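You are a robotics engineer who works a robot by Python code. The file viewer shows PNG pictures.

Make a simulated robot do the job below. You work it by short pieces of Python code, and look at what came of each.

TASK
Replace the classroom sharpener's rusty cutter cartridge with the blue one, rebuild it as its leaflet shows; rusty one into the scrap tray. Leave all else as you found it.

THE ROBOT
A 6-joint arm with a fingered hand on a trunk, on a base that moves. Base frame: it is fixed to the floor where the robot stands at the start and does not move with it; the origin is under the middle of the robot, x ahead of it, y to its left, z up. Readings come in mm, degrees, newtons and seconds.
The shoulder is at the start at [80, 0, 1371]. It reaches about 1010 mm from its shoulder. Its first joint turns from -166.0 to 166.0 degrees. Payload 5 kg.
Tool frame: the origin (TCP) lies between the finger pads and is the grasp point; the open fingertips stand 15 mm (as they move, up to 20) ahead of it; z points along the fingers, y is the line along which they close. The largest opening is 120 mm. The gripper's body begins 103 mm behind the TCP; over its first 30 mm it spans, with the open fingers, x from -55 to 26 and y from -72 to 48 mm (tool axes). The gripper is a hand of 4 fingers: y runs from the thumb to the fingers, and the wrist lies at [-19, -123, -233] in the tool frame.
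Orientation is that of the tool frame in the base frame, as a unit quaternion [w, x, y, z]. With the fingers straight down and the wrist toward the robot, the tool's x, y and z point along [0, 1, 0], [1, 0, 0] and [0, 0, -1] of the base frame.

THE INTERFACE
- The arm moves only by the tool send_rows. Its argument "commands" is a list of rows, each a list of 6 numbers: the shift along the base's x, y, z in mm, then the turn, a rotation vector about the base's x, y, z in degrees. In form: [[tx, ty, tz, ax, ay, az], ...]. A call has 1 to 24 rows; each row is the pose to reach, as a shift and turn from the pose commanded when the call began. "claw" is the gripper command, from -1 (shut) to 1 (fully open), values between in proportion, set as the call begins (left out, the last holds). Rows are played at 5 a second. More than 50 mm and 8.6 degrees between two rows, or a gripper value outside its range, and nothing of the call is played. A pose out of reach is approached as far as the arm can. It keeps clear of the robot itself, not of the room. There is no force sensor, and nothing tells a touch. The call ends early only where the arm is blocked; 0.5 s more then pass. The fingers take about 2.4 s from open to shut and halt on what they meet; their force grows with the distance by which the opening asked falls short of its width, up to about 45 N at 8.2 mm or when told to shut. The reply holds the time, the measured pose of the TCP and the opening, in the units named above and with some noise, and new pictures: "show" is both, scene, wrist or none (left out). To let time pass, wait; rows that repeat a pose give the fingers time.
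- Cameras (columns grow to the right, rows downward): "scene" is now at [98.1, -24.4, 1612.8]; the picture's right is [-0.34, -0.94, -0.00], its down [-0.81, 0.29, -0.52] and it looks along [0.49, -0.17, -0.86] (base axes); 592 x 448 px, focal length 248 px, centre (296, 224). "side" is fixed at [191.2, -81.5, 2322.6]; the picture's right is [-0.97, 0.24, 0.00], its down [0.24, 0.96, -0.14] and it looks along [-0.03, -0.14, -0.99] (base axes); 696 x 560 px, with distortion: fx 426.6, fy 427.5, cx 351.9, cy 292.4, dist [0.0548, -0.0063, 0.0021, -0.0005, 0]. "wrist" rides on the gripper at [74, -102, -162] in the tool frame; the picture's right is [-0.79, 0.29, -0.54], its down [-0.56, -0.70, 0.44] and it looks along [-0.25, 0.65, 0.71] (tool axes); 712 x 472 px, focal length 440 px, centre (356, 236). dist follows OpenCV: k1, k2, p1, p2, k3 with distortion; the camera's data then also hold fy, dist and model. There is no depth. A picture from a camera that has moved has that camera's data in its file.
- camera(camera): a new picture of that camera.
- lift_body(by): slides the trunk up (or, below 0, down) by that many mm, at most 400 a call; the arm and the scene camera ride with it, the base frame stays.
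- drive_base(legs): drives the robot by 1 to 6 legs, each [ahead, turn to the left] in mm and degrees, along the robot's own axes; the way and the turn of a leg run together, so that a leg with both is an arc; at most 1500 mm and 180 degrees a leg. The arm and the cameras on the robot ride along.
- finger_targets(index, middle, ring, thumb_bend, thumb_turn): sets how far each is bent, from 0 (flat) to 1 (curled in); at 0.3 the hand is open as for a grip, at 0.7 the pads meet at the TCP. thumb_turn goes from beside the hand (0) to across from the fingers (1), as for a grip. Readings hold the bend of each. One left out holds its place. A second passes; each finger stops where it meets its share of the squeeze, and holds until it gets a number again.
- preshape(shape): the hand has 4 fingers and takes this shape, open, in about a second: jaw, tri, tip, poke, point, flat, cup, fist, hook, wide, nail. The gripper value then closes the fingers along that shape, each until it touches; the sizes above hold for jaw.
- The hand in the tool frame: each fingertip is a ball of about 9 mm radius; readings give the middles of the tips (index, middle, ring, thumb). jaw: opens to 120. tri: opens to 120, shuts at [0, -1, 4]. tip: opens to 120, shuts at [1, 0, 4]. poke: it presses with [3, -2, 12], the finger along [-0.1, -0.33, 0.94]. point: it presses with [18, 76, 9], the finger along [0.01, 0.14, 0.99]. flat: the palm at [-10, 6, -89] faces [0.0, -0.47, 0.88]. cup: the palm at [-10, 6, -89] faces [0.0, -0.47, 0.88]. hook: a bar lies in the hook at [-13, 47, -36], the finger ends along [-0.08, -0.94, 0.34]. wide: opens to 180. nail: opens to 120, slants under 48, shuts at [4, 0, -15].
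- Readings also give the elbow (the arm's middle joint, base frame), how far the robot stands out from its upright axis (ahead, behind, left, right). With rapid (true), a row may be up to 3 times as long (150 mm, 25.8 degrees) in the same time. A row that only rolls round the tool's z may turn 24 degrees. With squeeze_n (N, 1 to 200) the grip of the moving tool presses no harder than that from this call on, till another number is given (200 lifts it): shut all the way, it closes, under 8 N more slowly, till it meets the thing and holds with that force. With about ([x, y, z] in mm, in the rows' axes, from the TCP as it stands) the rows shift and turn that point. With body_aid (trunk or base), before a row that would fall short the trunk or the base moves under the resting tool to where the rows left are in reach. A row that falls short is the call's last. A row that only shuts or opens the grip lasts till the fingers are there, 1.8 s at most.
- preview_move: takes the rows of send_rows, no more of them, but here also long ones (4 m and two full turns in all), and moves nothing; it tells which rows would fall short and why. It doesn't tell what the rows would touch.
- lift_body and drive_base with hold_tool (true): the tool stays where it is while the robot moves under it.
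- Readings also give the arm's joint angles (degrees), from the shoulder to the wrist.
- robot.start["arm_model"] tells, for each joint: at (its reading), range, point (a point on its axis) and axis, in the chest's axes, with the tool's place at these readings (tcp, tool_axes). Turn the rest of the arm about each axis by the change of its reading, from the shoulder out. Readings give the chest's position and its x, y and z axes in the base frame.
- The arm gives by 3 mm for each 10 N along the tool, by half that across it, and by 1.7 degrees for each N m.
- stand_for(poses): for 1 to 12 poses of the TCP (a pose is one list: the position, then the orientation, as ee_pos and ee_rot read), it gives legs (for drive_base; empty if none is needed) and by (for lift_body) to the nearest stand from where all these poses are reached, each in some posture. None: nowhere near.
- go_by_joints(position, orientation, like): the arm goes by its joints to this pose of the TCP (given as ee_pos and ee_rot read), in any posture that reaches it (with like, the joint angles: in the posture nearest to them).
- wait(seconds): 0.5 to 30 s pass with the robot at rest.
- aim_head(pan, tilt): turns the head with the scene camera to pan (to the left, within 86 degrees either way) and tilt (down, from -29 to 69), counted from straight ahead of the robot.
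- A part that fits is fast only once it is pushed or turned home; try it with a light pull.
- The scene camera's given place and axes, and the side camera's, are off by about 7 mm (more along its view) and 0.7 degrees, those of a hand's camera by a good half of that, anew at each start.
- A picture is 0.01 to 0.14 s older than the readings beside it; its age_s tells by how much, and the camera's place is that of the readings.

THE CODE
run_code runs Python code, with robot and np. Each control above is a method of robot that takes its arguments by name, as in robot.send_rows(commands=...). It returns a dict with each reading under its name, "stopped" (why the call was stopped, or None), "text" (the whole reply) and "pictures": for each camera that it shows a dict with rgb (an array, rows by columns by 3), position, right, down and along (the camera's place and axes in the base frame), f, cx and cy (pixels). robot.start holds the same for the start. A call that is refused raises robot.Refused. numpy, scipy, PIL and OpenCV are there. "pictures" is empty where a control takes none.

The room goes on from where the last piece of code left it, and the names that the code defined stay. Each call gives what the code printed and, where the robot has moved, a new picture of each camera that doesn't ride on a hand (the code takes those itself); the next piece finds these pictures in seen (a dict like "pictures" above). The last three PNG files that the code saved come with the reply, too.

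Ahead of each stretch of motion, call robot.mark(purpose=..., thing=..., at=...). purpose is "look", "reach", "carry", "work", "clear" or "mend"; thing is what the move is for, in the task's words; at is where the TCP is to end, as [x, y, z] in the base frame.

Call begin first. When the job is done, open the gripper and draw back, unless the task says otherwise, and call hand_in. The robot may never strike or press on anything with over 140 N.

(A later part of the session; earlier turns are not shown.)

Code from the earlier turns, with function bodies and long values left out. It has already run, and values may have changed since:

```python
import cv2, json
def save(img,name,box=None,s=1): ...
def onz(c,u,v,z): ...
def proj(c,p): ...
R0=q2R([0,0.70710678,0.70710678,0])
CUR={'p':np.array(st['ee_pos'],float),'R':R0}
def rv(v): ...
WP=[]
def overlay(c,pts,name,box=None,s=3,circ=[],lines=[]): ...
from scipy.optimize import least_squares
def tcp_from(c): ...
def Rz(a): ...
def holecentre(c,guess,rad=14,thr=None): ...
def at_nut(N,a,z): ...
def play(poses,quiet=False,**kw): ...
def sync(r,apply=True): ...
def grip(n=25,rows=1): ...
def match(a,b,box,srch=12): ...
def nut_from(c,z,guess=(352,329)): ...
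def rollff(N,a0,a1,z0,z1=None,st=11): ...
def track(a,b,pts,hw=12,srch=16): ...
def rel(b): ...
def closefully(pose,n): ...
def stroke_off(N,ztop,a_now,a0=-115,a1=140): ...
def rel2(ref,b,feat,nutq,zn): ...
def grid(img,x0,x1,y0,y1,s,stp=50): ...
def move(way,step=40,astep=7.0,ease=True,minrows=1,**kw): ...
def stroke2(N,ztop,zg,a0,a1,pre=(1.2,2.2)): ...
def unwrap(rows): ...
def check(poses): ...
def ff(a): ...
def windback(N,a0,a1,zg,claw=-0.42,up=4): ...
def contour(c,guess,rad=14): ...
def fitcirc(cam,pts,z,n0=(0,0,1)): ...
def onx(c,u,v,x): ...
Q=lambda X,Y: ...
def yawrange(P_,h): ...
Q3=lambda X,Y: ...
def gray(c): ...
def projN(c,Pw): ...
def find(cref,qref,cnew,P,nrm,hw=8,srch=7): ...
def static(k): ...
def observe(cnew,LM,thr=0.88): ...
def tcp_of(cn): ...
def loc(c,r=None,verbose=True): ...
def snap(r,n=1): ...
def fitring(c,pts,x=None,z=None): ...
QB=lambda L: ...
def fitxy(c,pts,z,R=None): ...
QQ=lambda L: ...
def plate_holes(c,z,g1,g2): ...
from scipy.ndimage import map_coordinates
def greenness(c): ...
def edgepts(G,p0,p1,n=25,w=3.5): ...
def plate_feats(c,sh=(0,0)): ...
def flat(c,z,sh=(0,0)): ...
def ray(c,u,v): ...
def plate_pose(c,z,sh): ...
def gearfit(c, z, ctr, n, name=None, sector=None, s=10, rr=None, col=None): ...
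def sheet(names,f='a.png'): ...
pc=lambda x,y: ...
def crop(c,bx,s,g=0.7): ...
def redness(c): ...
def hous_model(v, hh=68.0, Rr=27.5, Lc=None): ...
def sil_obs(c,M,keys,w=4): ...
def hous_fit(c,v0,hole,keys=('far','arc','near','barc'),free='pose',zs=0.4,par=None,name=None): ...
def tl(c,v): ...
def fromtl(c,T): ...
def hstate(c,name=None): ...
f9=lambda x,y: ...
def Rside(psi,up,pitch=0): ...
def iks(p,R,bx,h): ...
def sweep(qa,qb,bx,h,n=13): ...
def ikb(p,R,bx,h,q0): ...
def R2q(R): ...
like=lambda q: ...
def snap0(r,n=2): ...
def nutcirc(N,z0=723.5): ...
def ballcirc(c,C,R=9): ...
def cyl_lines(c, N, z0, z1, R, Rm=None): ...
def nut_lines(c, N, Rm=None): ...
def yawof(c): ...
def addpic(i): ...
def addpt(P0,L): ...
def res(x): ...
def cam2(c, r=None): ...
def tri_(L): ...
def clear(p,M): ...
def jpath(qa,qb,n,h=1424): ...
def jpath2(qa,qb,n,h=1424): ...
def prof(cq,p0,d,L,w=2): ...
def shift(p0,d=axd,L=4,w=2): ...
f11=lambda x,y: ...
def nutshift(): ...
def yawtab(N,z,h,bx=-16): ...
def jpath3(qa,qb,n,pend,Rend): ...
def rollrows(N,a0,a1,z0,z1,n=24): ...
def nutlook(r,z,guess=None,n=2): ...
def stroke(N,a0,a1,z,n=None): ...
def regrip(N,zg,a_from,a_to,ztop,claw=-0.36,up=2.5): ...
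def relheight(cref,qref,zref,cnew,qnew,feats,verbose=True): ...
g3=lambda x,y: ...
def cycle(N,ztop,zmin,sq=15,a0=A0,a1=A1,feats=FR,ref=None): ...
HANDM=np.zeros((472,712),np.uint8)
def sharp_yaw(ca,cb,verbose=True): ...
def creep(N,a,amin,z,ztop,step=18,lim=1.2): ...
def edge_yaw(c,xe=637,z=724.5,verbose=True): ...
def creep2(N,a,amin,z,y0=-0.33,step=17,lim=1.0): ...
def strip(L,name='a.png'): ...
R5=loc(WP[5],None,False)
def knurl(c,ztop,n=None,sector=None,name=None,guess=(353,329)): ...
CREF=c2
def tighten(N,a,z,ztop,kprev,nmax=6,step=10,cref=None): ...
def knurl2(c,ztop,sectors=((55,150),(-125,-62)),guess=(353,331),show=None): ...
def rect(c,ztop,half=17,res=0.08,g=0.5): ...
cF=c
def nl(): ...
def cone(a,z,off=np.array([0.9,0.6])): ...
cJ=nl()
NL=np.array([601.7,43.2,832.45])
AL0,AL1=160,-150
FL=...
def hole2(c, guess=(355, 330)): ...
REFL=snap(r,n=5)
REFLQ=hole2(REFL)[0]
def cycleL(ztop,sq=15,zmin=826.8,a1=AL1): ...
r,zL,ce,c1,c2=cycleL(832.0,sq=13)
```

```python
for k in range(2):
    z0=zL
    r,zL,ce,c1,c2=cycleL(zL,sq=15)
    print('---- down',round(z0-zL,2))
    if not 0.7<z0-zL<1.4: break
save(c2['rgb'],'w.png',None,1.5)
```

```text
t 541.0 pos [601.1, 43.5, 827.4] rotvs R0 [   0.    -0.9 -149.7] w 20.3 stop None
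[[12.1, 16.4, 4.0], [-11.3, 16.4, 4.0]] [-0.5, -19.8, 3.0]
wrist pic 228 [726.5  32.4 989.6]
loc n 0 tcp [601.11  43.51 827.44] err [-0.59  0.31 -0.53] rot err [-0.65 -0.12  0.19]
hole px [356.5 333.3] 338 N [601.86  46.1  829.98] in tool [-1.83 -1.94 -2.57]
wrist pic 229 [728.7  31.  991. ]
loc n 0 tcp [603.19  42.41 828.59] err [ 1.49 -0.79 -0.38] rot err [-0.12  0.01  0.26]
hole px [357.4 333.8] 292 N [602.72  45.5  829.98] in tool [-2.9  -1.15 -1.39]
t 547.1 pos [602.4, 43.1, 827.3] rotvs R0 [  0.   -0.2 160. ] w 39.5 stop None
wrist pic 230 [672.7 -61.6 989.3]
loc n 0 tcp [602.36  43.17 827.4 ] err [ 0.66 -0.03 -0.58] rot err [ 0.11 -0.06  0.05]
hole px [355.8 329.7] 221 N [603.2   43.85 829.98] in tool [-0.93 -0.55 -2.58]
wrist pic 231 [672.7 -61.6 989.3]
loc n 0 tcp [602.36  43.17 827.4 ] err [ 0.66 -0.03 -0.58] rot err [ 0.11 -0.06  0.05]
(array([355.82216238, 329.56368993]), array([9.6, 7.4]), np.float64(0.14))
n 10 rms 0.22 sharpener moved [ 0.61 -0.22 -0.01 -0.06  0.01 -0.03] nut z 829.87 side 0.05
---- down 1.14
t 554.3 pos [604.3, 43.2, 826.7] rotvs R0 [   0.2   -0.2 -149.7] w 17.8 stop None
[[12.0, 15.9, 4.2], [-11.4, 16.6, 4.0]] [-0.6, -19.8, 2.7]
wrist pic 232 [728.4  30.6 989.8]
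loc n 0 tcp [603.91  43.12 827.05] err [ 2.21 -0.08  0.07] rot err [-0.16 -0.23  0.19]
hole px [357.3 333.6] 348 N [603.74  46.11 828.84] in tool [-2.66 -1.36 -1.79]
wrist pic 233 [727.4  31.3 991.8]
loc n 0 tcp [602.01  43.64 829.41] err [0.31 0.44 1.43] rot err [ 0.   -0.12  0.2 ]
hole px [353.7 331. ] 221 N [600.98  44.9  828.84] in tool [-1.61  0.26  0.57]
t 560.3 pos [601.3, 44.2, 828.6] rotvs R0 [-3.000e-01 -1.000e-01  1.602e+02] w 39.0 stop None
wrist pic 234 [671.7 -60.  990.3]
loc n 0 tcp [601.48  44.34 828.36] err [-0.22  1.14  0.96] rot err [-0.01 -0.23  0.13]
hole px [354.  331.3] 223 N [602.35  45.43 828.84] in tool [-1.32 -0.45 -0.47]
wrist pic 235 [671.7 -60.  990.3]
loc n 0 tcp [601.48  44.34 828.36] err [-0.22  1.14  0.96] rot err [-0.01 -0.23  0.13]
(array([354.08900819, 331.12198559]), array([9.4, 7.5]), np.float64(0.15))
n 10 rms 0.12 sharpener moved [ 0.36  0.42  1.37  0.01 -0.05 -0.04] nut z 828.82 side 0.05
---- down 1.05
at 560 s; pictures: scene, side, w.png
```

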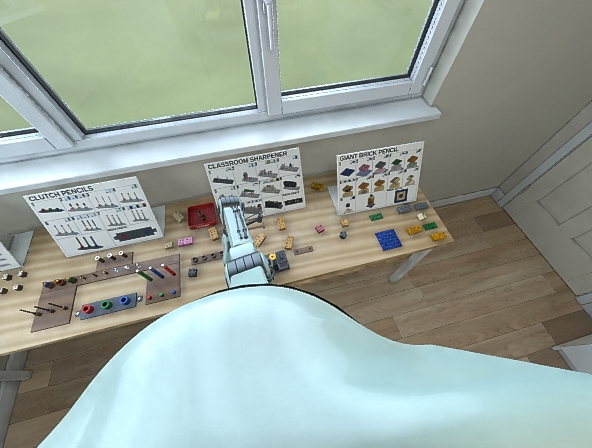

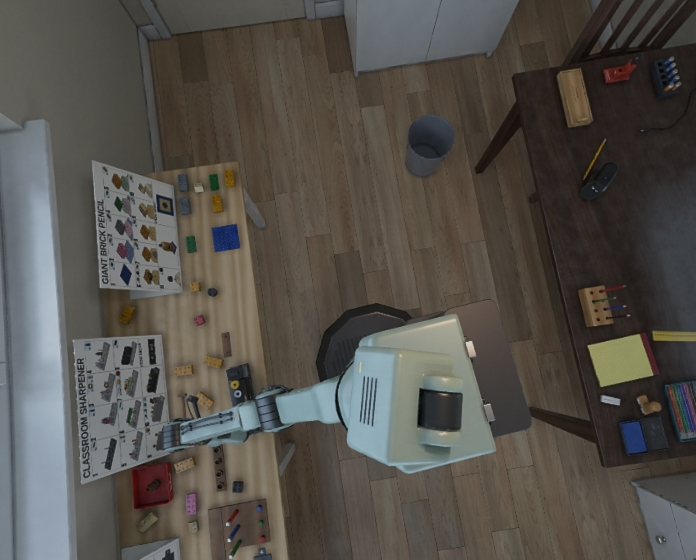

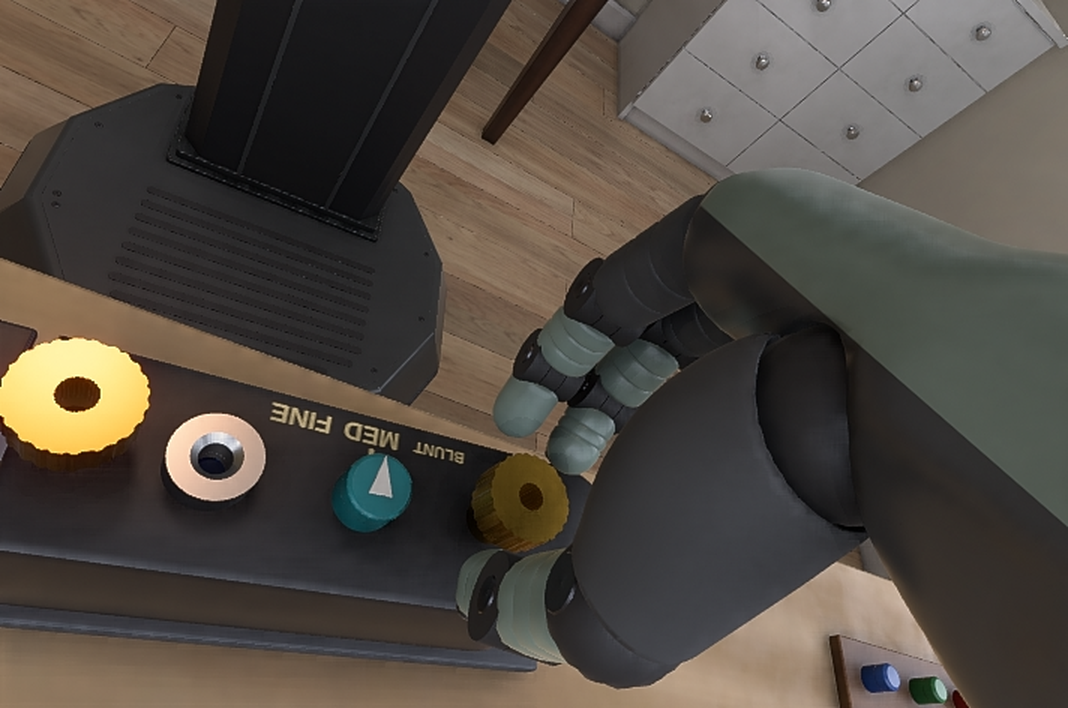

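```python
z0=zL
r,zL,ce,c1,c2=cycleL(zL,sq=15,zmin=826.5)
print('---- down',round(z0-zL,2))
save(c2['rgb'],'w.png',None,1.5)
```

```text
t 567.1 pos [601.9, 43.0, 826.1] rotvs R0 [ 1.000e-01 -8.000e-01 -1.498e+02] w 18.2 stop None
[[11.0, 14.7, 5.3], [-12.3, 16.1, 5.3]] [-1.5, -21.1, 3.9]
wrist pic 236 [726.   30.8 988.7]
loc n 0 tcp [601.38  42.7  826.27] err [-0.32 -0.5  -0.23] rot err [-0.54 -0.19  0.11]
hole px [356.1 334.1] 328 N [601.75  45.55 827.79] in tool [-2.27 -1.75 -1.55]
wrist pic 237 [727.6  28.9 989.2]
loc n 0 tcp [602.37  41.59 827.06] err [ 0.67 -1.61 -0.44] rot err [-0.06 -0.11  0.22]
hole px [359.3 332.3] 416 N [600.03  44.73 827.79] in tool [-3.89  0.44 -0.74]
t 573.2 pos [601.9, 42.2, 826.9] rotvs R0 [ 1.000e-01 -3.000e-01  1.602e+02] w 37.3 stop None
wrist pic 238 [671.9 -61.8 987.4]
loc n 0 tcp [601.61  42.93 826.49] err [-0.09 -0.27 -0.61] rot err [0.25 0.03 0.1 ]
hole px [354.3 330.9] 218 N [602.63  43.65 827.79] in tool [-1.03 -0.72 -1.29]
wrist pic 239 [671.9 -61.8 987.4]
loc n 0 tcp [601.61  42.93 826.49] err [-0.09 -0.27 -0.61] rot err [0.25 0.03 0.1 ]
(array([354.44379962, 330.78561104]), array([9.5, 7.3]), np.float64(0.12))
n 10 rms 0.1 sharpener moved [ 0.02 -0.39 -0.2  -0.06  0.03 -0.03] nut z 827.87 side 0.05
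---- down 0.94
at 573 s; pictures: scene, side, w.png
```

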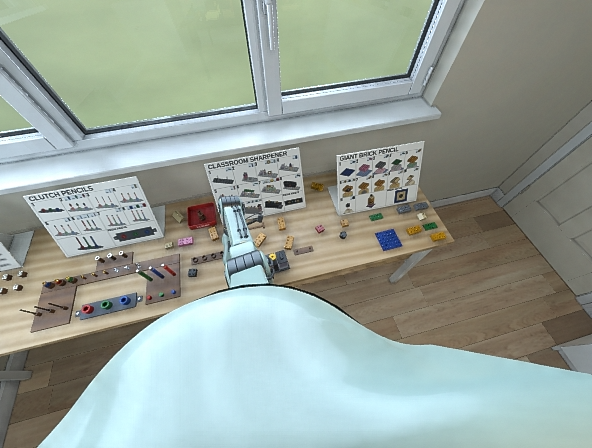

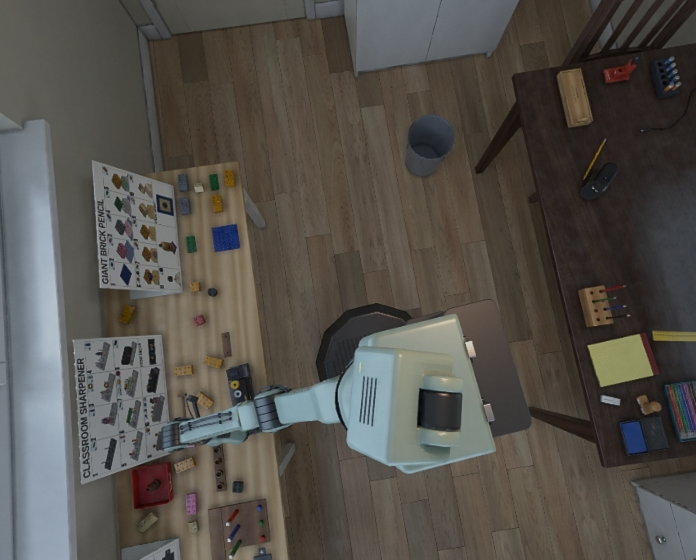

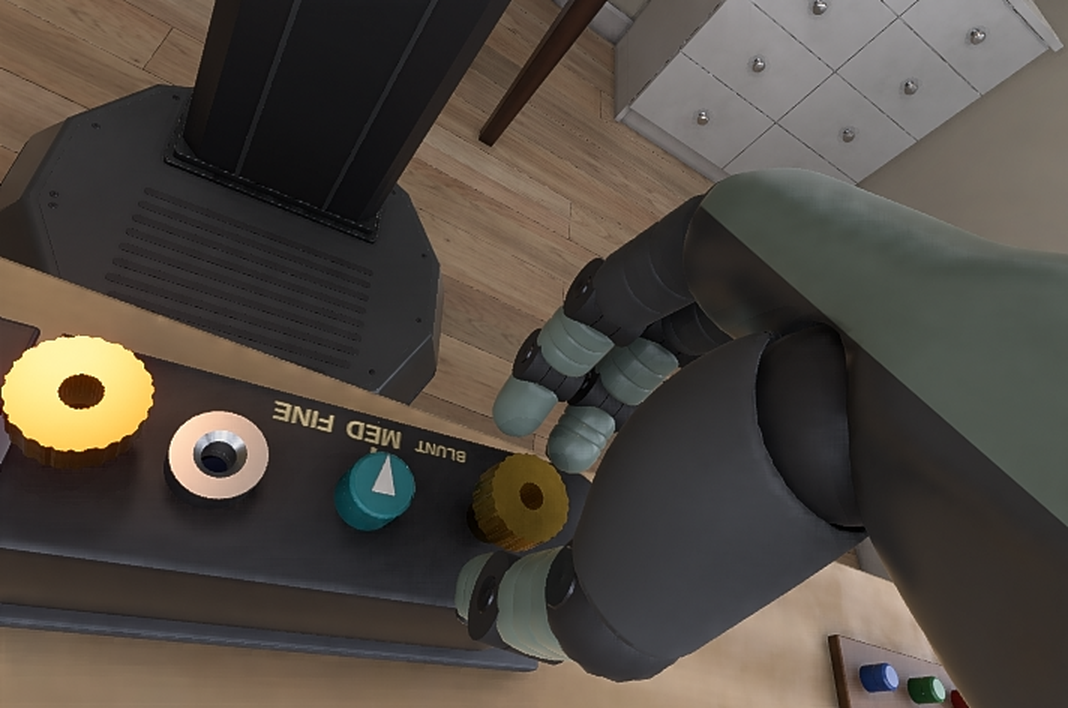

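```python
r=play([(CUR['p'].copy(),CUR['R'])],claw=-1,squeeze_n=25,quiet=True);print(r['fingertips'])
rows=stroke(NL,AL0,50,826.5,n=9);check(rows)
r=play(rows);a=50
print(r['fingertips'][:2],r['fingertips'][3])
c=snap(r,n=3);TL=[c];edge_yaw(c,xe=566);print(knurl(c,827.5,24))
save(c['rgb'],'w.png',None,1.5)
```

```text
[[11.8, 15.4, 4.6], [-10.9, 18.7, 4.9], [-34.1, -7.6, -65.3], [-0.1, -21.6, 2.5]]
t 576.9 pos [601.8, 43.7, 827.2] rotvs R0 [ 0.  0. 50.] w 16.1 stop None
[[12.5, 14.8, 4.9], [-11.6, 16.7, 3.9]] [0.2, -20.2, 3.3]
wrist pic 240 [479.2  13.2 988.4]
loc n 3 tcp [601.76  43.58 826.87] err [0.06 0.38 0.37] rot err [-0.    0.01 -0.03]
edge n 25 x 566.7 yaw -0.64 med 0.18
knurl world 1.9 in hand 12.0 amp 3.9 yaw 50.0
1.9245034045987095
at 577 s; pictures: scene, side, w.png
```

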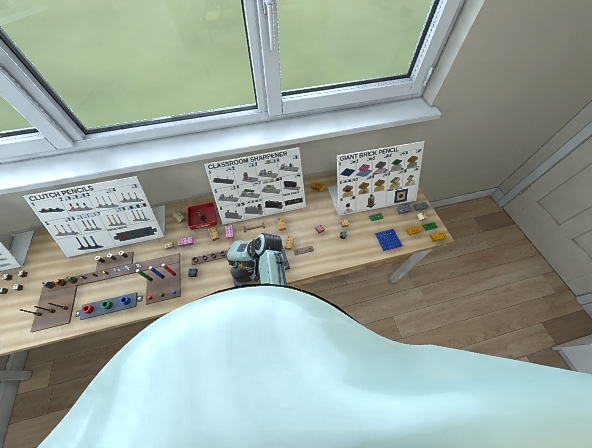

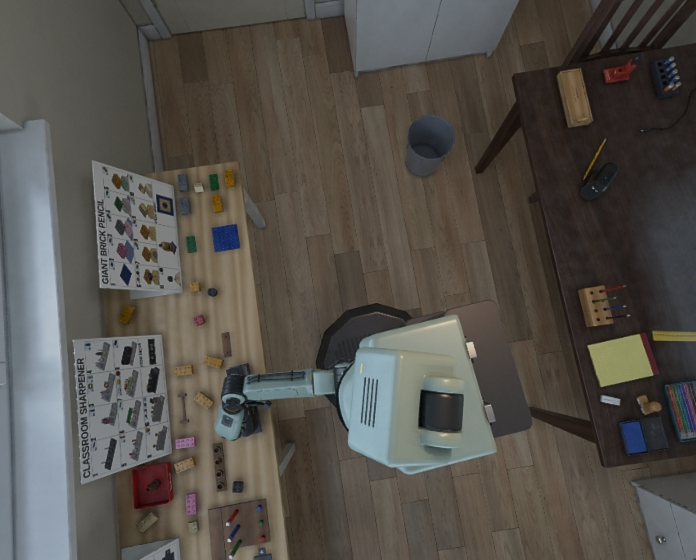

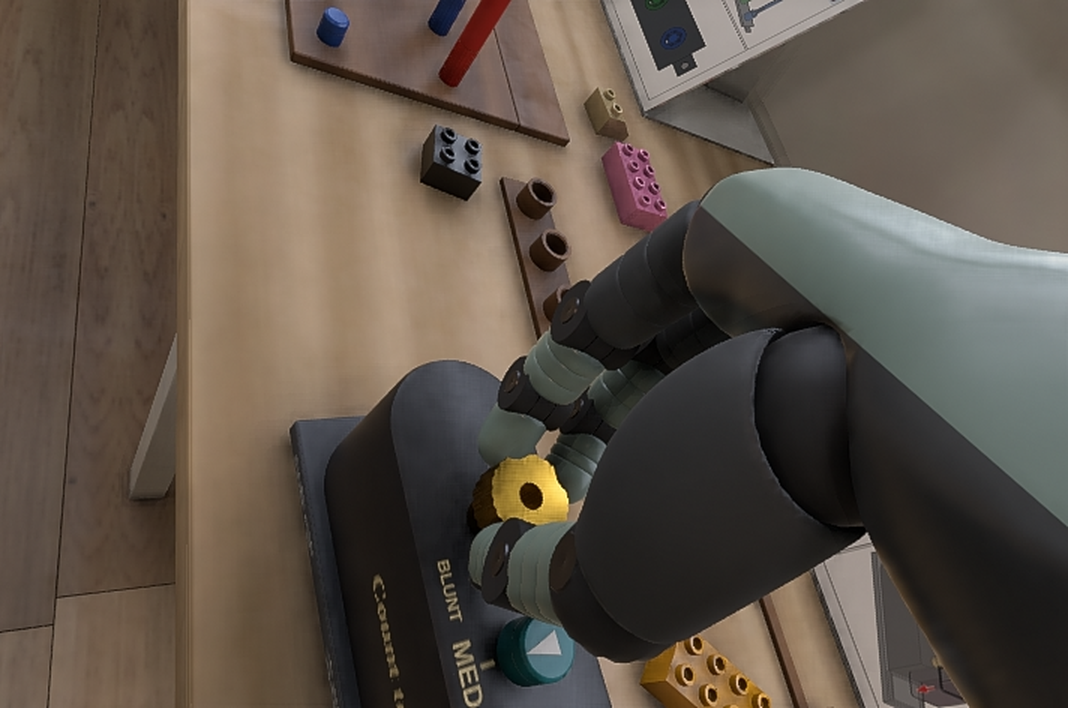

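```python
def stepL(a,step):
    p=np.array([NL[0],NL[1],826.5]);r=play([(p,Rz(a-step/2)),(p,Rz(a-step))],quiet=True);a-=step
    c=snap(r,n=3);TL.append(c);y=edge_yaw(c,xe=566);k=knurl(c,827.4,24)
    lag=np.degrees((c['R']*CUR['R'].inv()).as_rotvec())[2]
    print('   hand',a,'lag',round(lag,2),'tips',r['fingertips'][0],r['fingertips'][1],r['fingertips'][3]);return r,a,lag,y
for k in range(6):
    r,a,lag,y=stepL(a,12)
    if lag>0.4 or r['fingertips'][3][0]<-2.5 or y is None or abs(y+0.5)>1: break
save(np.hstack([crop(c_,(310,290,390,370),4,0.55) for c_ in TL[-4:]]),'k.png')
```

```text
wrist pic 241 [476.   39.6 988.2]
loc n 8 tcp [601.49  44.   826.45] err [-0.21  0.8  -0.05] rot err [ 0.25  0.18 -0.08]
edge n 21 x 566.5 yaw -0.53 med 0.29
knurl world 8.5 in hand 0.6 amp 6.7 yaw 37.9
   hand 38 lag -0.08 tips [12.2, 13.5, 5.0] [-11.9, 16.8, 3.6] [-2.6, -19.7, 3.2]
at 578 s; pictures: scene, side, k.png
```

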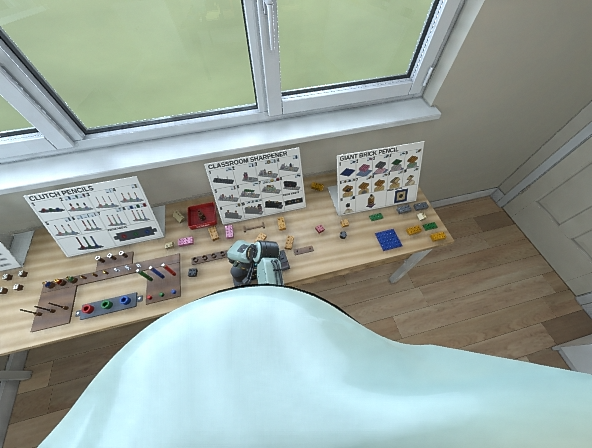

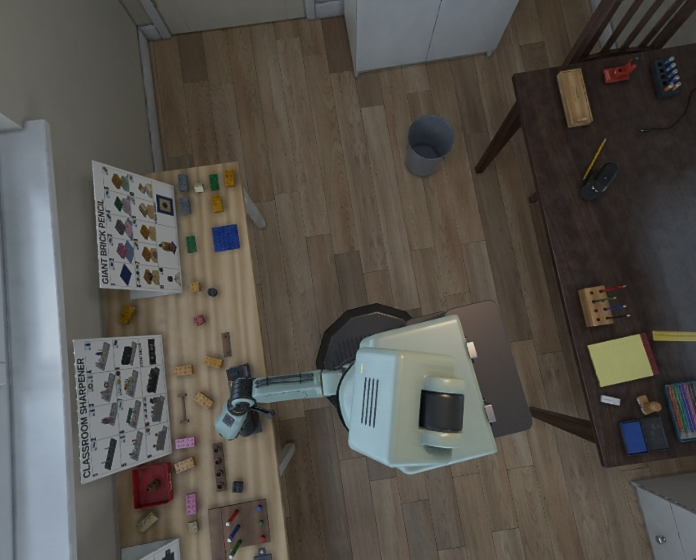

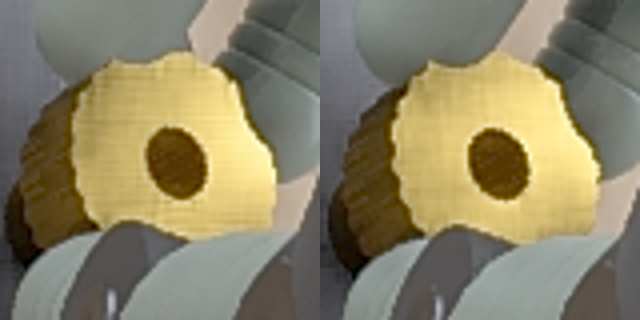

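```python
for k in range(3):
    r,a,lag,y=stepL(a,10)
    if r['fingertips'][3][0]<-6.5 or y is None or abs(y+0.5)>1: break
save(np.hstack([crop(c_,(310,290,390,370),4,0.55) for c_ in TL[-4:]]),'k.png')
```

```text
wrist pic 242 [476.1  60.8 988.8]
loc n 3 tcp [600.8   45.05 827.19] err [-0.9   1.85  0.69] rot err [0.35 0.01 0.37]
edge n 19 x 563.8 yaw -1.91 med 0.41
knurl world 3.7 in hand 5.3 amp 5.8 yaw 28.4
   hand 28 lag 0.37 tips [12.2, 13.5, 5.0] [-11.7, 17.0, 4.7] [-3.2, -20.6, 3.0]
at 578 s; pictures: scene, side, k.png
```

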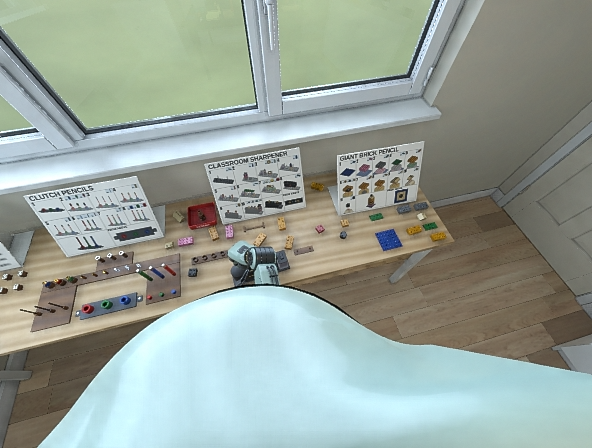

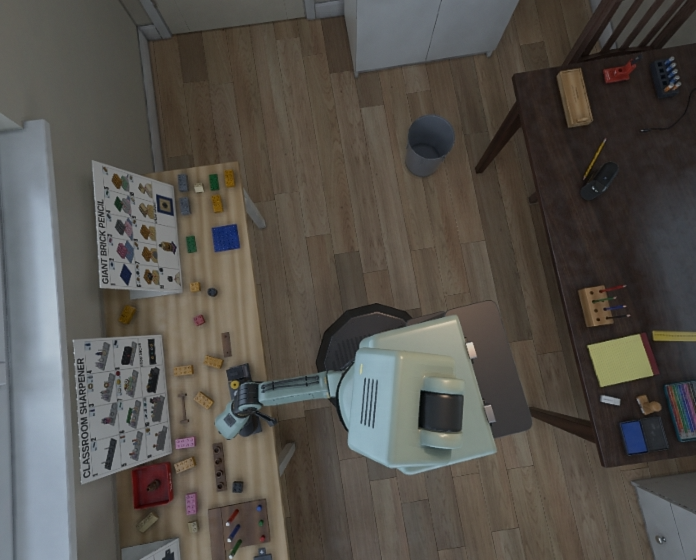

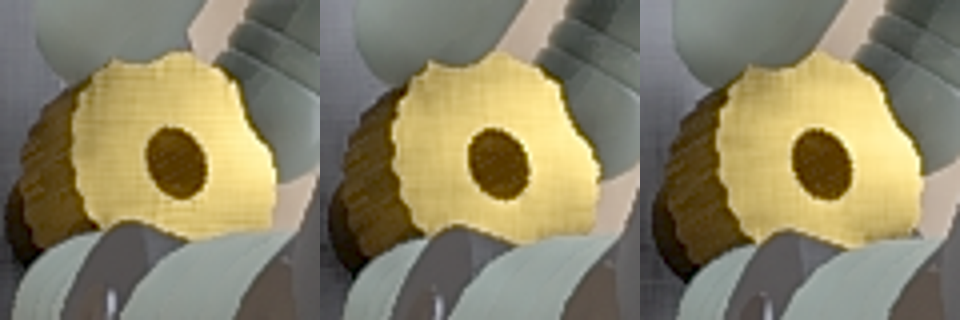

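```python
def topv(c,z,x0=545,x1=660,y0=-60,y1=135,res=0.25,g=0.6):
    X,Y=np.meshgrid(np.arange(x1,x0,-res),np.arange(y1,y0,-res),indexing='ij');W=np.stack([X,Y,0*X+z],-1);Q=projN(c,W)
    im=np.stack([map_coordinates(c['rgb'][...,k].astype(float),[Q[...,1]-.5,Q[...,0]-.5],order=1) for k in range(3)],-1)
    return (255*(np.clip(im,0,255)/255)**g).astype(np.uint8)
save(np.vstack([np.hstack([topv(c_,802),topv(c_,724.5)]) for c_ in TL[-3:]]),'k.png')
sharp_yaw(TL[0],TL[1]);sharp_yaw(TL[1],TL[2]);sharp_yaw(TL[0],TL[2])
save(TL[-1]['rgb'],'w.png',None,1.5)
```

```text
sharpener: n 22 about [589.  82.] shift [-0.68  0.46] yaw -0.32 med res 0.84 spread [14. 19.]
sharpener: n 28 about [592.  84.] shift [-0.43  1.1 ] yaw -0.3 med res 0.88 spread [15. 15.]
sharpener: n 18 about [591.  80.] shift [-1.23  1.14] yaw 0.97 med res 1.2 spread [15. 17.]
at 578 s; pictures: k.png, w.png
```

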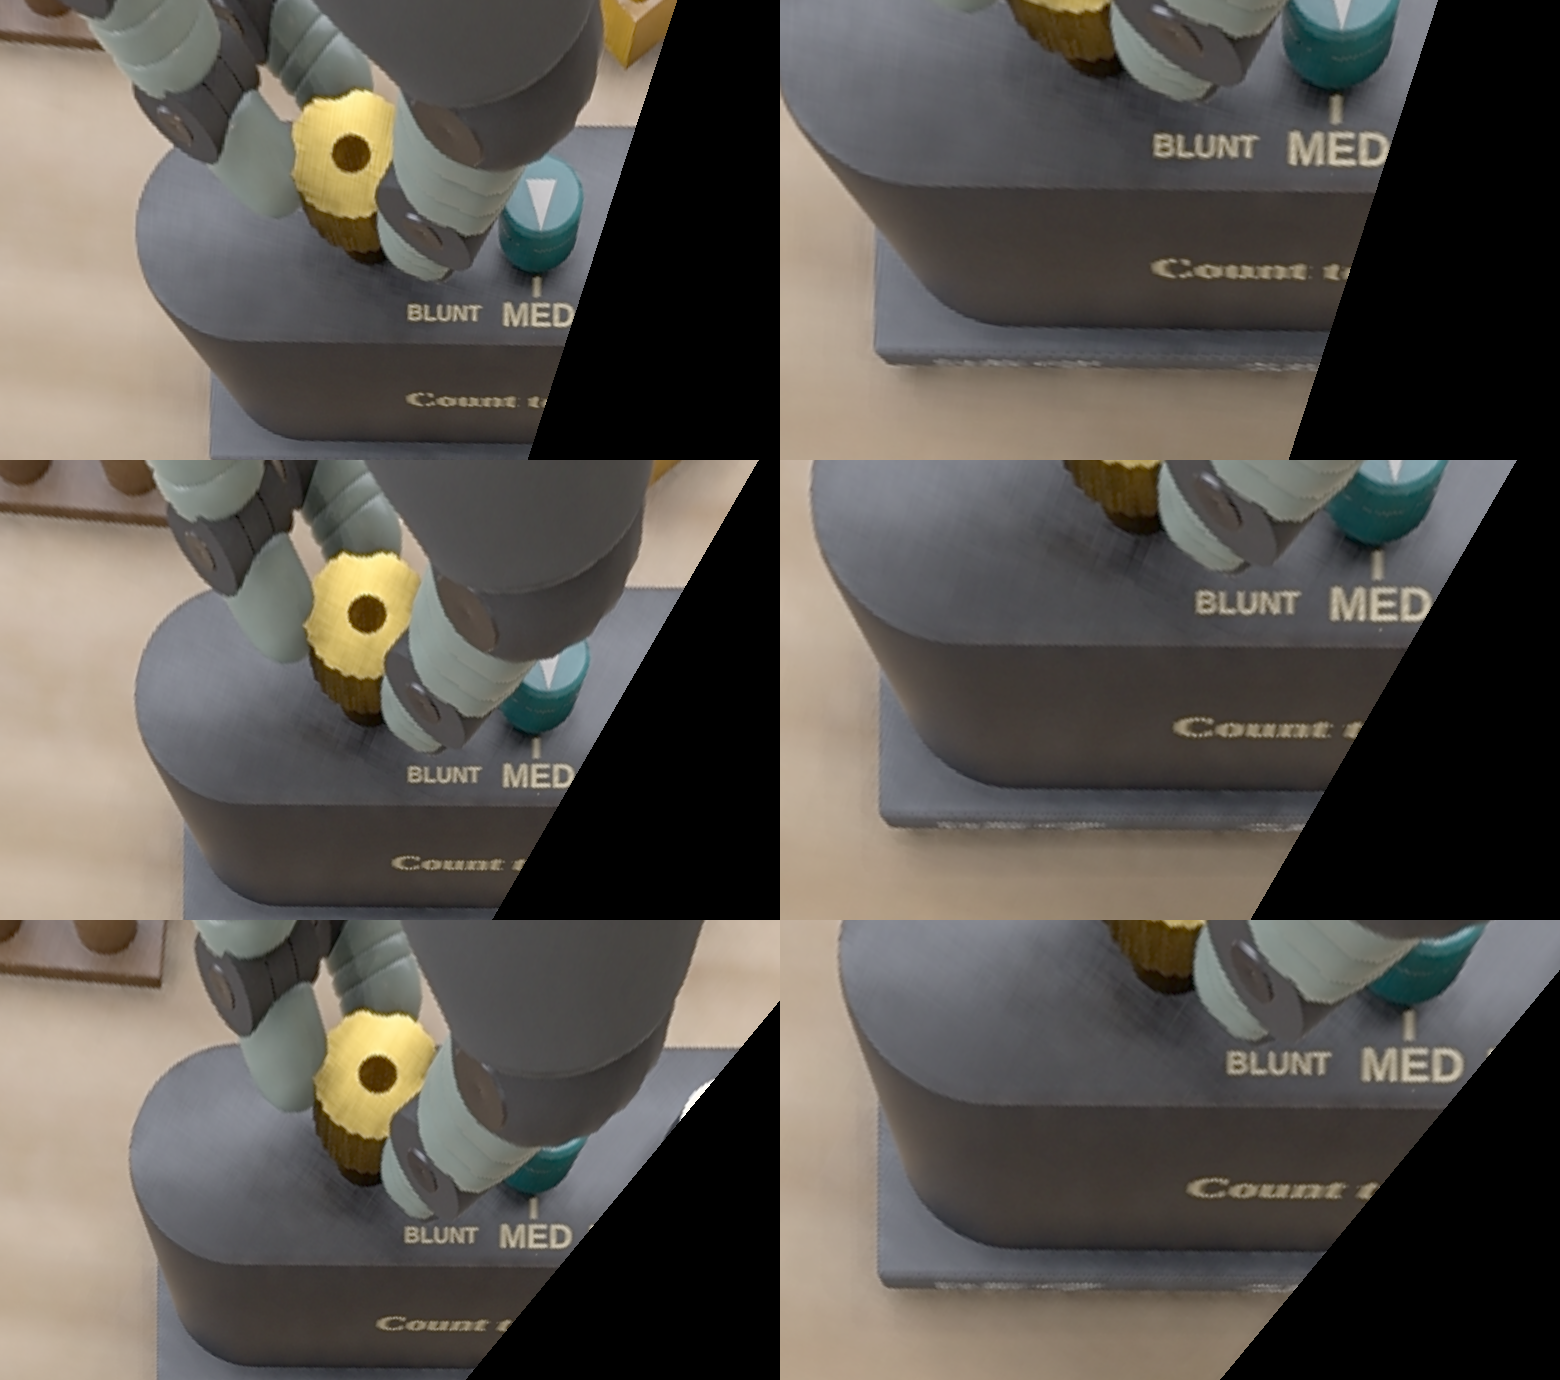

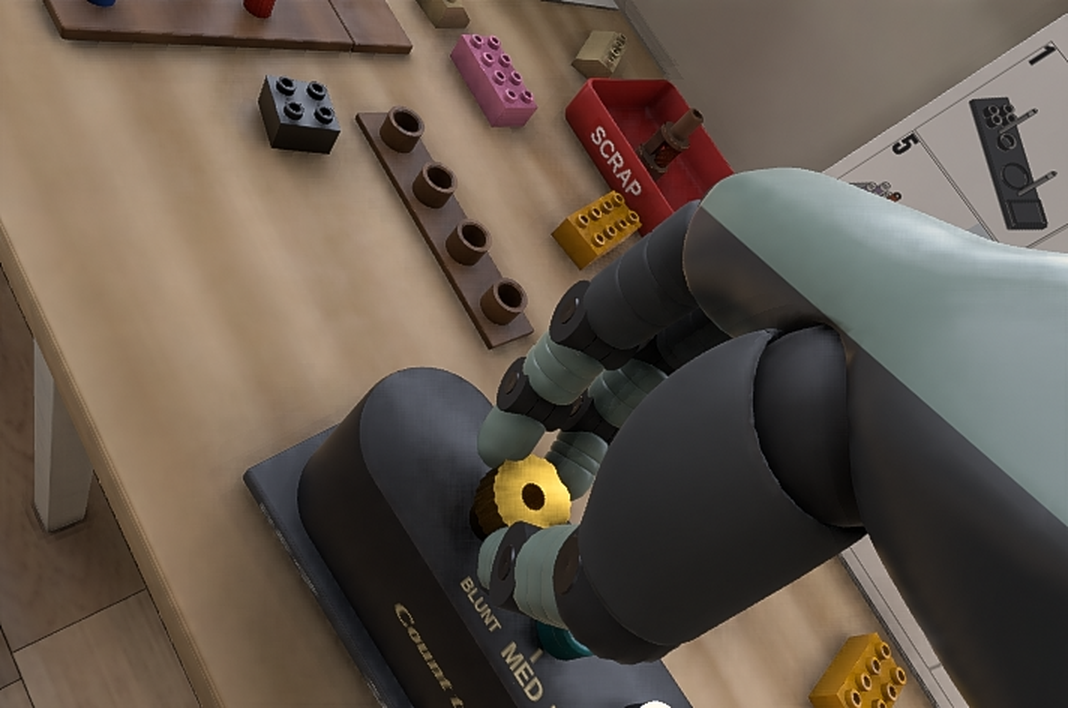

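```python
def hedge(c,x0=574,z=802):
    G=c['rgb'][...,2].astype(float);pts=[]
    for y in np.arange(-70,70,2.):
        xs=x0+np.arange(-5,4,0.1);Q=np.array([proj(c,(x,y,z)) for x in xs])
        if Q.min()<2 or Q[:,0].max()>709 or Q[:,1].max()>469 or HANDM[Q[:,1].astype(int),Q[:,0].astype(int)].any(): continue
        v=map_coordinates(G,[Q[:,1]-.5,Q[:,0]-.5],order=1);g=v[8:]-v[:-8];pts.append((xs[g.argmax()+4],y))
    pts=np.array(pts);o=least_squares(lambda a:a[0]+a[1]*(pts[:,1]-43)-pts[:,0],[np.median(pts[:,0]),0],loss='cauchy',f_scale=0.2)
    yaw=-np.degrees(np.arctan(o.x[1]));print('housing edge n',len(pts),'x',o.x[0].round(2),'yaw',yaw.round(2),'med',np.median(np.abs(o.fun)).round(2));return yaw
y0=np.mean([hedge(c_) for c_ in TL])
for k in range(2):
    r,a,lag,_=stepL(a,10);y=hedge(TL[-1])
    if r['fingertips'][3][0]<-6.5 or abs(y-y0)>1: break
save(np.hstack([crop(c_,(310,290,390,370),4,0.55) for c_ in TL[-4:]]),'k.png')
```

```text
housing edge n 23 x 574.39 yaw -0.9 med 0.05
housing edge n 17 x 573.81 yaw -0.54 med 0.04
housing edge n 14 x 573.74 yaw -0.38 med 0.06
wrist pic 243 [482.4  83.4 989.3]
loc n 6 tcp [601.86  45.15 827.2 ] err [0.16 1.95 0.7 ] rot err [ 0.09 -0.08  0.35]
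edge n 18 x 563.0 yaw -2.48 med 0.46
knurl world 13.7 in hand 10.3 amp 4.4 yaw 18.3
   hand 18 lag 0.35 tips [11.8, 13.2, 4.9] [-10.8, 18.1, 4.9] [-3.2, -20.6, 3.0]
housing edge n 12 x 574.49 yaw -0.93 med 0.03
wrist pic 244 [491.3 106.2 988.7]
loc n 11 tcp [602.66  46.32 826.53] err [0.96 3.12 0.03] rot err [ 0.   -0.32  0.44]
edge n 15 x 568.7 yaw -1.0 med 0.14
knurl world 12.6 in hand 4.1 amp 3.7 yaw 8.4
   hand 8 lag 0.44 tips [11.8, 11.6, 3.9] [-11.4, 19.3, 5.9] [2.3, -18.7, 3.1]
housing edge n 9 x 575.5 yaw -1.53 med 0.04
at 580 s; pictures: scene, side, k.png
```

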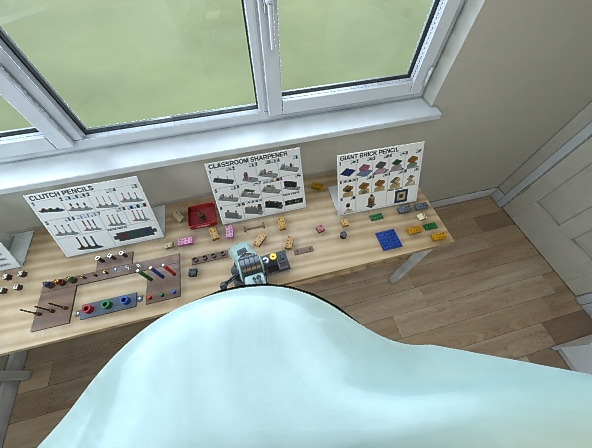

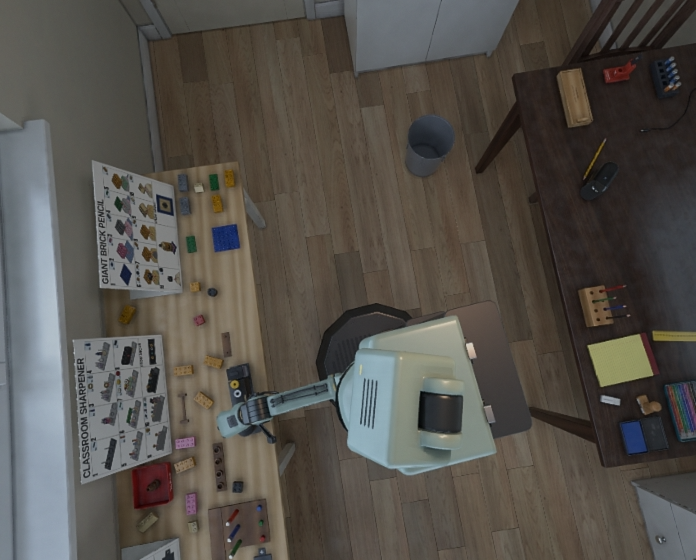

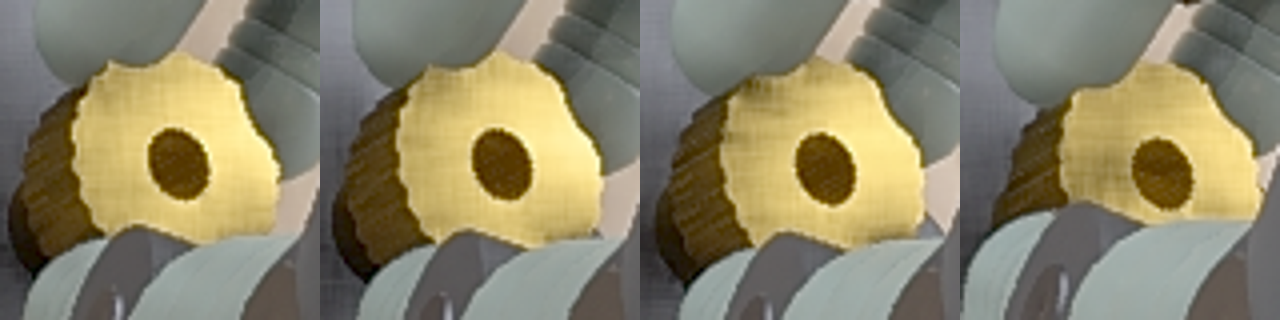

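```python
robot.mark(purpose='clear',thing='left thumb nut',at=[601.7,43.2,827.3])
p=CUR['p'].copy()
r=play([(p+[0,0,0.8],CUR['R'])],claw=-0.34,quiet=True)
if r['gripper_width']<32: r=robot.wait(seconds=0.5)
cLT=snap(r,n=5)
for sec in [(62,150),(-60,60),(100,220),(0,360)]: print(sec,end=' ');knurl(cLT,827.4,24,sector=sec)
hedge(cLT);hedge(cJ);hedge(cF)
save(cLT['rgb'],'w.png',None,1.5)
save(np.hstack([rect(c_,827.4,g=0.7)[0] for c_ in (TL[-2],TL[-1],cLT)]),'k.png')
```

```text
wrist pic 245 [490.7 102.8 989.3]
loc n 12 tcp [602.28  42.27 827.5 ] err [ 0.58 -0.93  0.2 ] rot err [-0.25 -0.03  0.06]
(62, 150) knurl world 13.1 in hand 5.0 amp 5.5 yaw 8.1
(-60, 60) knurl world 13.5 in hand 5.5 amp 0.5 yaw 8.1
(100, 220) knurl world 11.9 in hand 3.8 amp 2.8 yaw 8.1
(0, 360) knurl world 12.4 in hand 4.3 amp 2.1 yaw 8.1
housing edge n 11 x 575.63 yaw -1.1 med 0.03
housing edge n 10 x 573.45 yaw -0.38 med 0.04
housing edge n 16 x 573.81 yaw -0.3 med 0.04
at 582 s; pictures: scene, side, w.png, k.png
```

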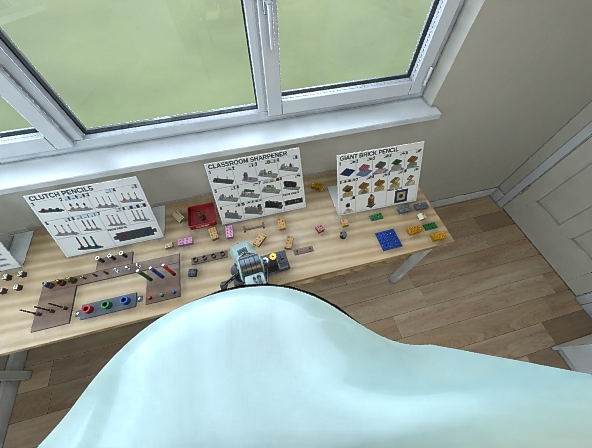

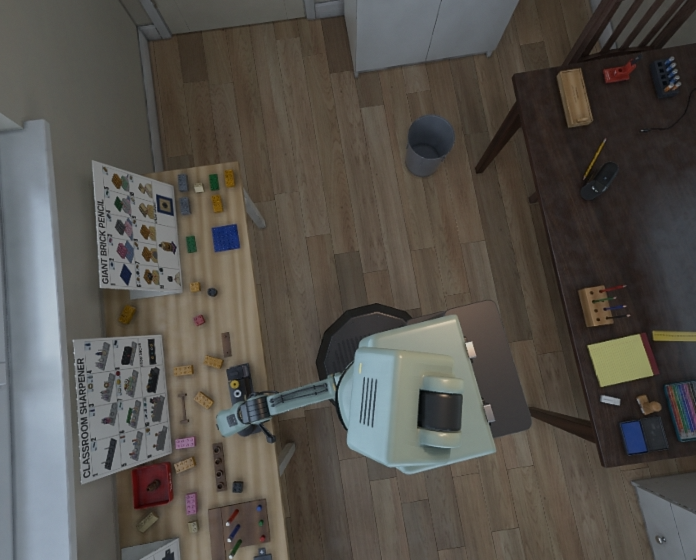

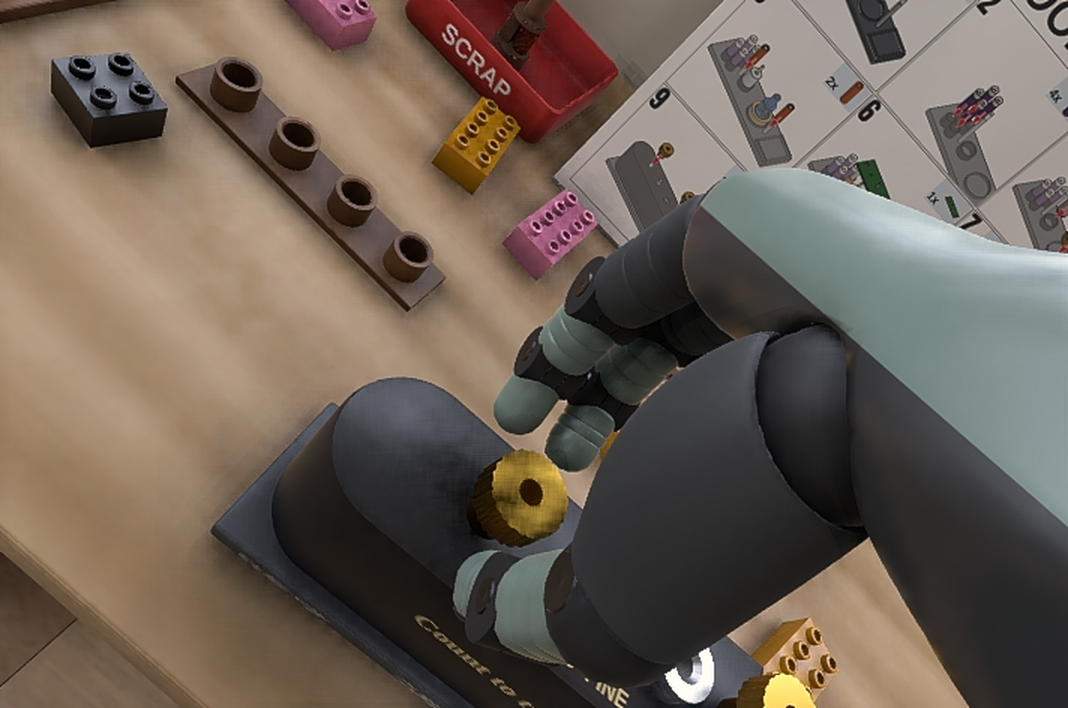

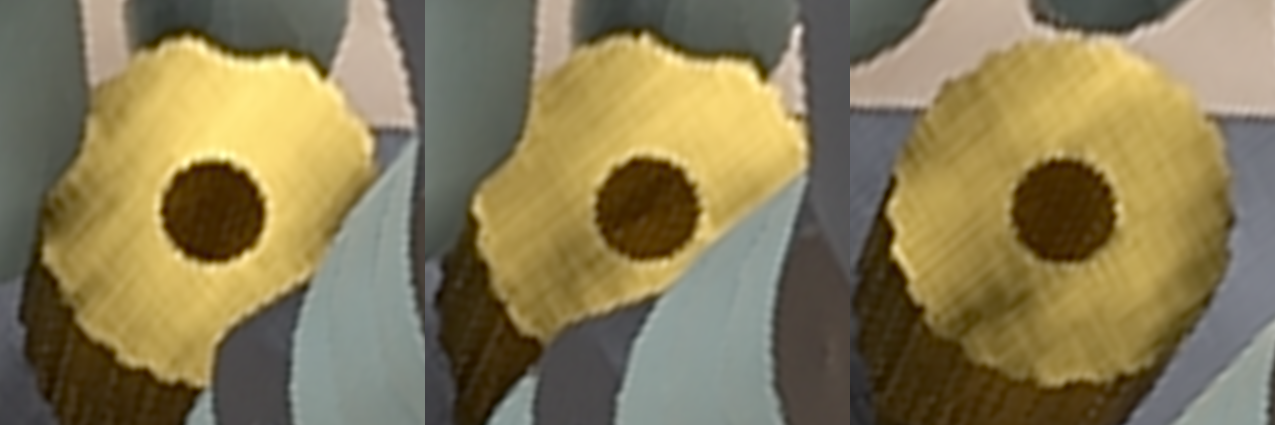

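```python
print(type(R5), R5.keys() if isinstance(R5,dict) else len(R5))
p5,R5r=tcp_of(R5) if 'tcp' not in R5 else (R5['tcp'],R5['R'])
print(p5.round(1),np.degrees((R5r*R0.inv()).as_rotvec()).round(1))
save(R5['rgb'],'w.png',None,1.5)
for i,c_ in enumerate(WP[:40]):
    p_,R_=tcp_from(c_);print(i,p_.round(0),np.degrees((R_*R0.inv()).as_rotvec()).round(0))
```

```text
<class 'dict'> dict_keys(['position', 'right', 'down', 'along', 'f', 'cx', 'cy', 'age_s', 'rgb', 'tcp', 'R'])
[597.9 -74.5 827.3] [ 0.  -0.1 -2.3]
0 [ 814. -291. 1017.] [-15. -14.  25.]
1 [761. -95. 933.] [  6. -17.   4.]
2 [ 586. -133.  913.] [ 0. -0. -0.]
3 [598. -74. 857.] [-0.  0. -2.]
4 [598. -74. 857.] [-0.  0. -2.]
5 [599. -74. 828.] [ 0. -0. -2.]
6 [596. -75. 828.] [ 0. -0. -2.]
7 [595. -75. 830.] [ 0. -0. -2.]
8 [596. -74. 832.] [ 0. -0. -2.]
9 [596. -74. 830.] [-0. -0. -2.]
10 [597. -76. 829.] [-0. -0. 15.]
11 [597. -75. 830.] [ -0.  -0. 100.]
12 [597. -76. 830.] [  0.   0. 100.]
13 [596. -74. 826.] [   0.    0. -115.]
14 [596. -74. 829.] [ -0.   0. -45.]
15 [597. -76. 828.] [-0.  0. 15.]
16 [598. -77. 828.] [-0. -1. 85.]
17 [601. -77. 829.] [ -1.  -0. 150.]
18 [601. -75. 831.] [ -1.  -0. 150.]
19 [601. -74. 828.] [  -0.    0. -115.]
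20 [599. -75. 829.] [ -0.   0. -45.]
21 [601. -76. 829.] [-0. -0. 15.]
22 [603. -76. 831.] [-1. -1. 85.]
23 [603. -75. 832.] [ -1.  -1. 140.]
24 [603. -75. 831.] [ -1.  -1. 140.]
25 [600. -75. 832.] [   0.    0. -116.]
26 [601. -75. 831.] [ -1.   0. -45.]
27 [603. -76. 832.] [-0. -0. 15.]
28 [602. -75. 832.] [-0. -0. 85.]
29 [602. -75. 832.] [ -1.  -1. 140.]
30 [601. -75. 831.] [  -0.   -0. -115.]
31 [601. -75. 833.] [ -0.  -1. 139.]
32 [602. -75. 831.] [  -0.    0. -115.]
33 [602. -76. 831.] [ -1.  -0. 140.]
34 [603. -76. 831.] [   0.   -0. -115.]
35 [602. -75. 836.] [ -0.  -0. 140.]
36 [595. 205. 755.] [ 0.  0. -0.]
37 [596. 205. 748.] [ 0. -0. -0.]
38 [596. 205. 746.] [-0. -0. -0.]
39 [600.  44. 847.] [   0.    0. -103.]
at 582 s; pictures: w.png
```

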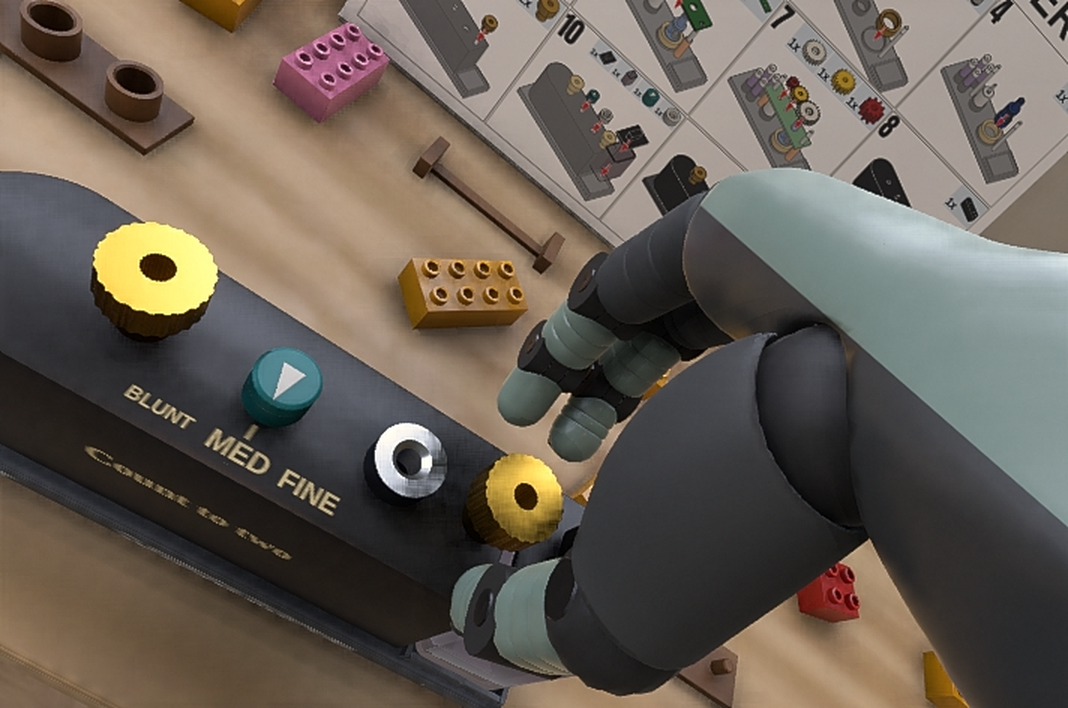

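```python
F5=[((92,264),802,8),((120,277),802,8),((148,295),802,8),((170,308),802,8),((195,323),802,8),((217,334),802,8),((167,287),802,6),((193,252),815.3,9),((72,307),780,8),((185,368),780,8),((272,430),735,8)]
def relh(cref,qref,zref,cnew,guess,feats,dT=(0,0,0),dyaw=0):
    # pre-shift the new camera so that the sharpener lies where it lay in the reference
    Rr=rv([0,0,dyaw]);c=dict(cnew);o=np.array([601.5,-75,0])
    c['position']=Rr.apply(cnew['position']-o)+o+np.array(dT)
    for k in('right','down','along'): c[k]=Rr.apply(cnew[k])
    q=hole2(c,guess)[0];return relheight(cref,qref,zref,c,q,feats)
q5=hole2(R5,(350,331))[0];print(q5,onz(R5,*q5,827.4).round(1))
q5L=holecentre(R5,(105,178),rad=16)[0];print(q5L,onz(R5,*q5L,827.4).round(1))
dy=np.degrees(np.arctan2(onz(R5,*q5L,827.4)[0]-onz(R5,*q5,827.4)[0],118));print(dy)
dT=onz(R5,*q5,827.4)-onz(CREF,*hole2(CREF,(353,329))[0],827.4);print(dT)
relh(R5,q5,827.4,CREF,(353,329),F5,dT,-dy+0.33)
```

```text
[350.63835915 331.12852042] [596.8 -74.3 827.4]
[105.40792362 178.29940737] [600.4  44.4 827.4]
1.745242663543204
[-4.20211967  1.77244626  0.        ]
n 11 rms 0.18 sharpener moved [ 0.34  0.07  0.39 -0.01  0.1  -0.15] nut z 826.68 side 0.27
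at 582 s; pictures: none, as the robot has not moved
```

```python
robot.mark(purpose='clear',thing='rebuilt sharpener',at=[535,-60,965])
r=move([([601.7,43.2,858],Rz(8)),([590,25,900],Rz(6)),([535,-60,965],Rz(0))],step=22,claw=1)
if r['gripper_width']<110: r=robot.wait(seconds=0.6)
print(r['gripper_width'])
cZ=snap(r,n=4)
save(cZ['rgb'],'w.png',None,1.8)
sc=robot.camera(camera='scene')['pictures']['scene']; sd=robot.camera(camera='side')['pictures']['side']
s0=robot.start['pictures']
print(s0.keys())
save(np.hstack([crop(s0['side'],(60,150,310,560),3,0.7),crop(sd,(60,150,310,560),3,0.7)]),'sd.png')
save(sc['rgb'],'sc.png',(0,130,470,360),3)
```

```text
t 584.1 pos [534.5, -60.7, 964.8] rotvs R0 [-0.1  0.1  0.4] w 118.7 stop None
118.7
wrist pic 246 [ 433.6   12.5 1126.3]
loc n 87 tcp [535.13 -60.64 964.6 ] err [ 0.13 -0.64 -0.4 ] rot err [0.04 0.08 0.38]
dict_keys(['scene', 'wrist', 'side'])
at 584 s; pictures: scene, side, w.png, sd.png, sc.png
```

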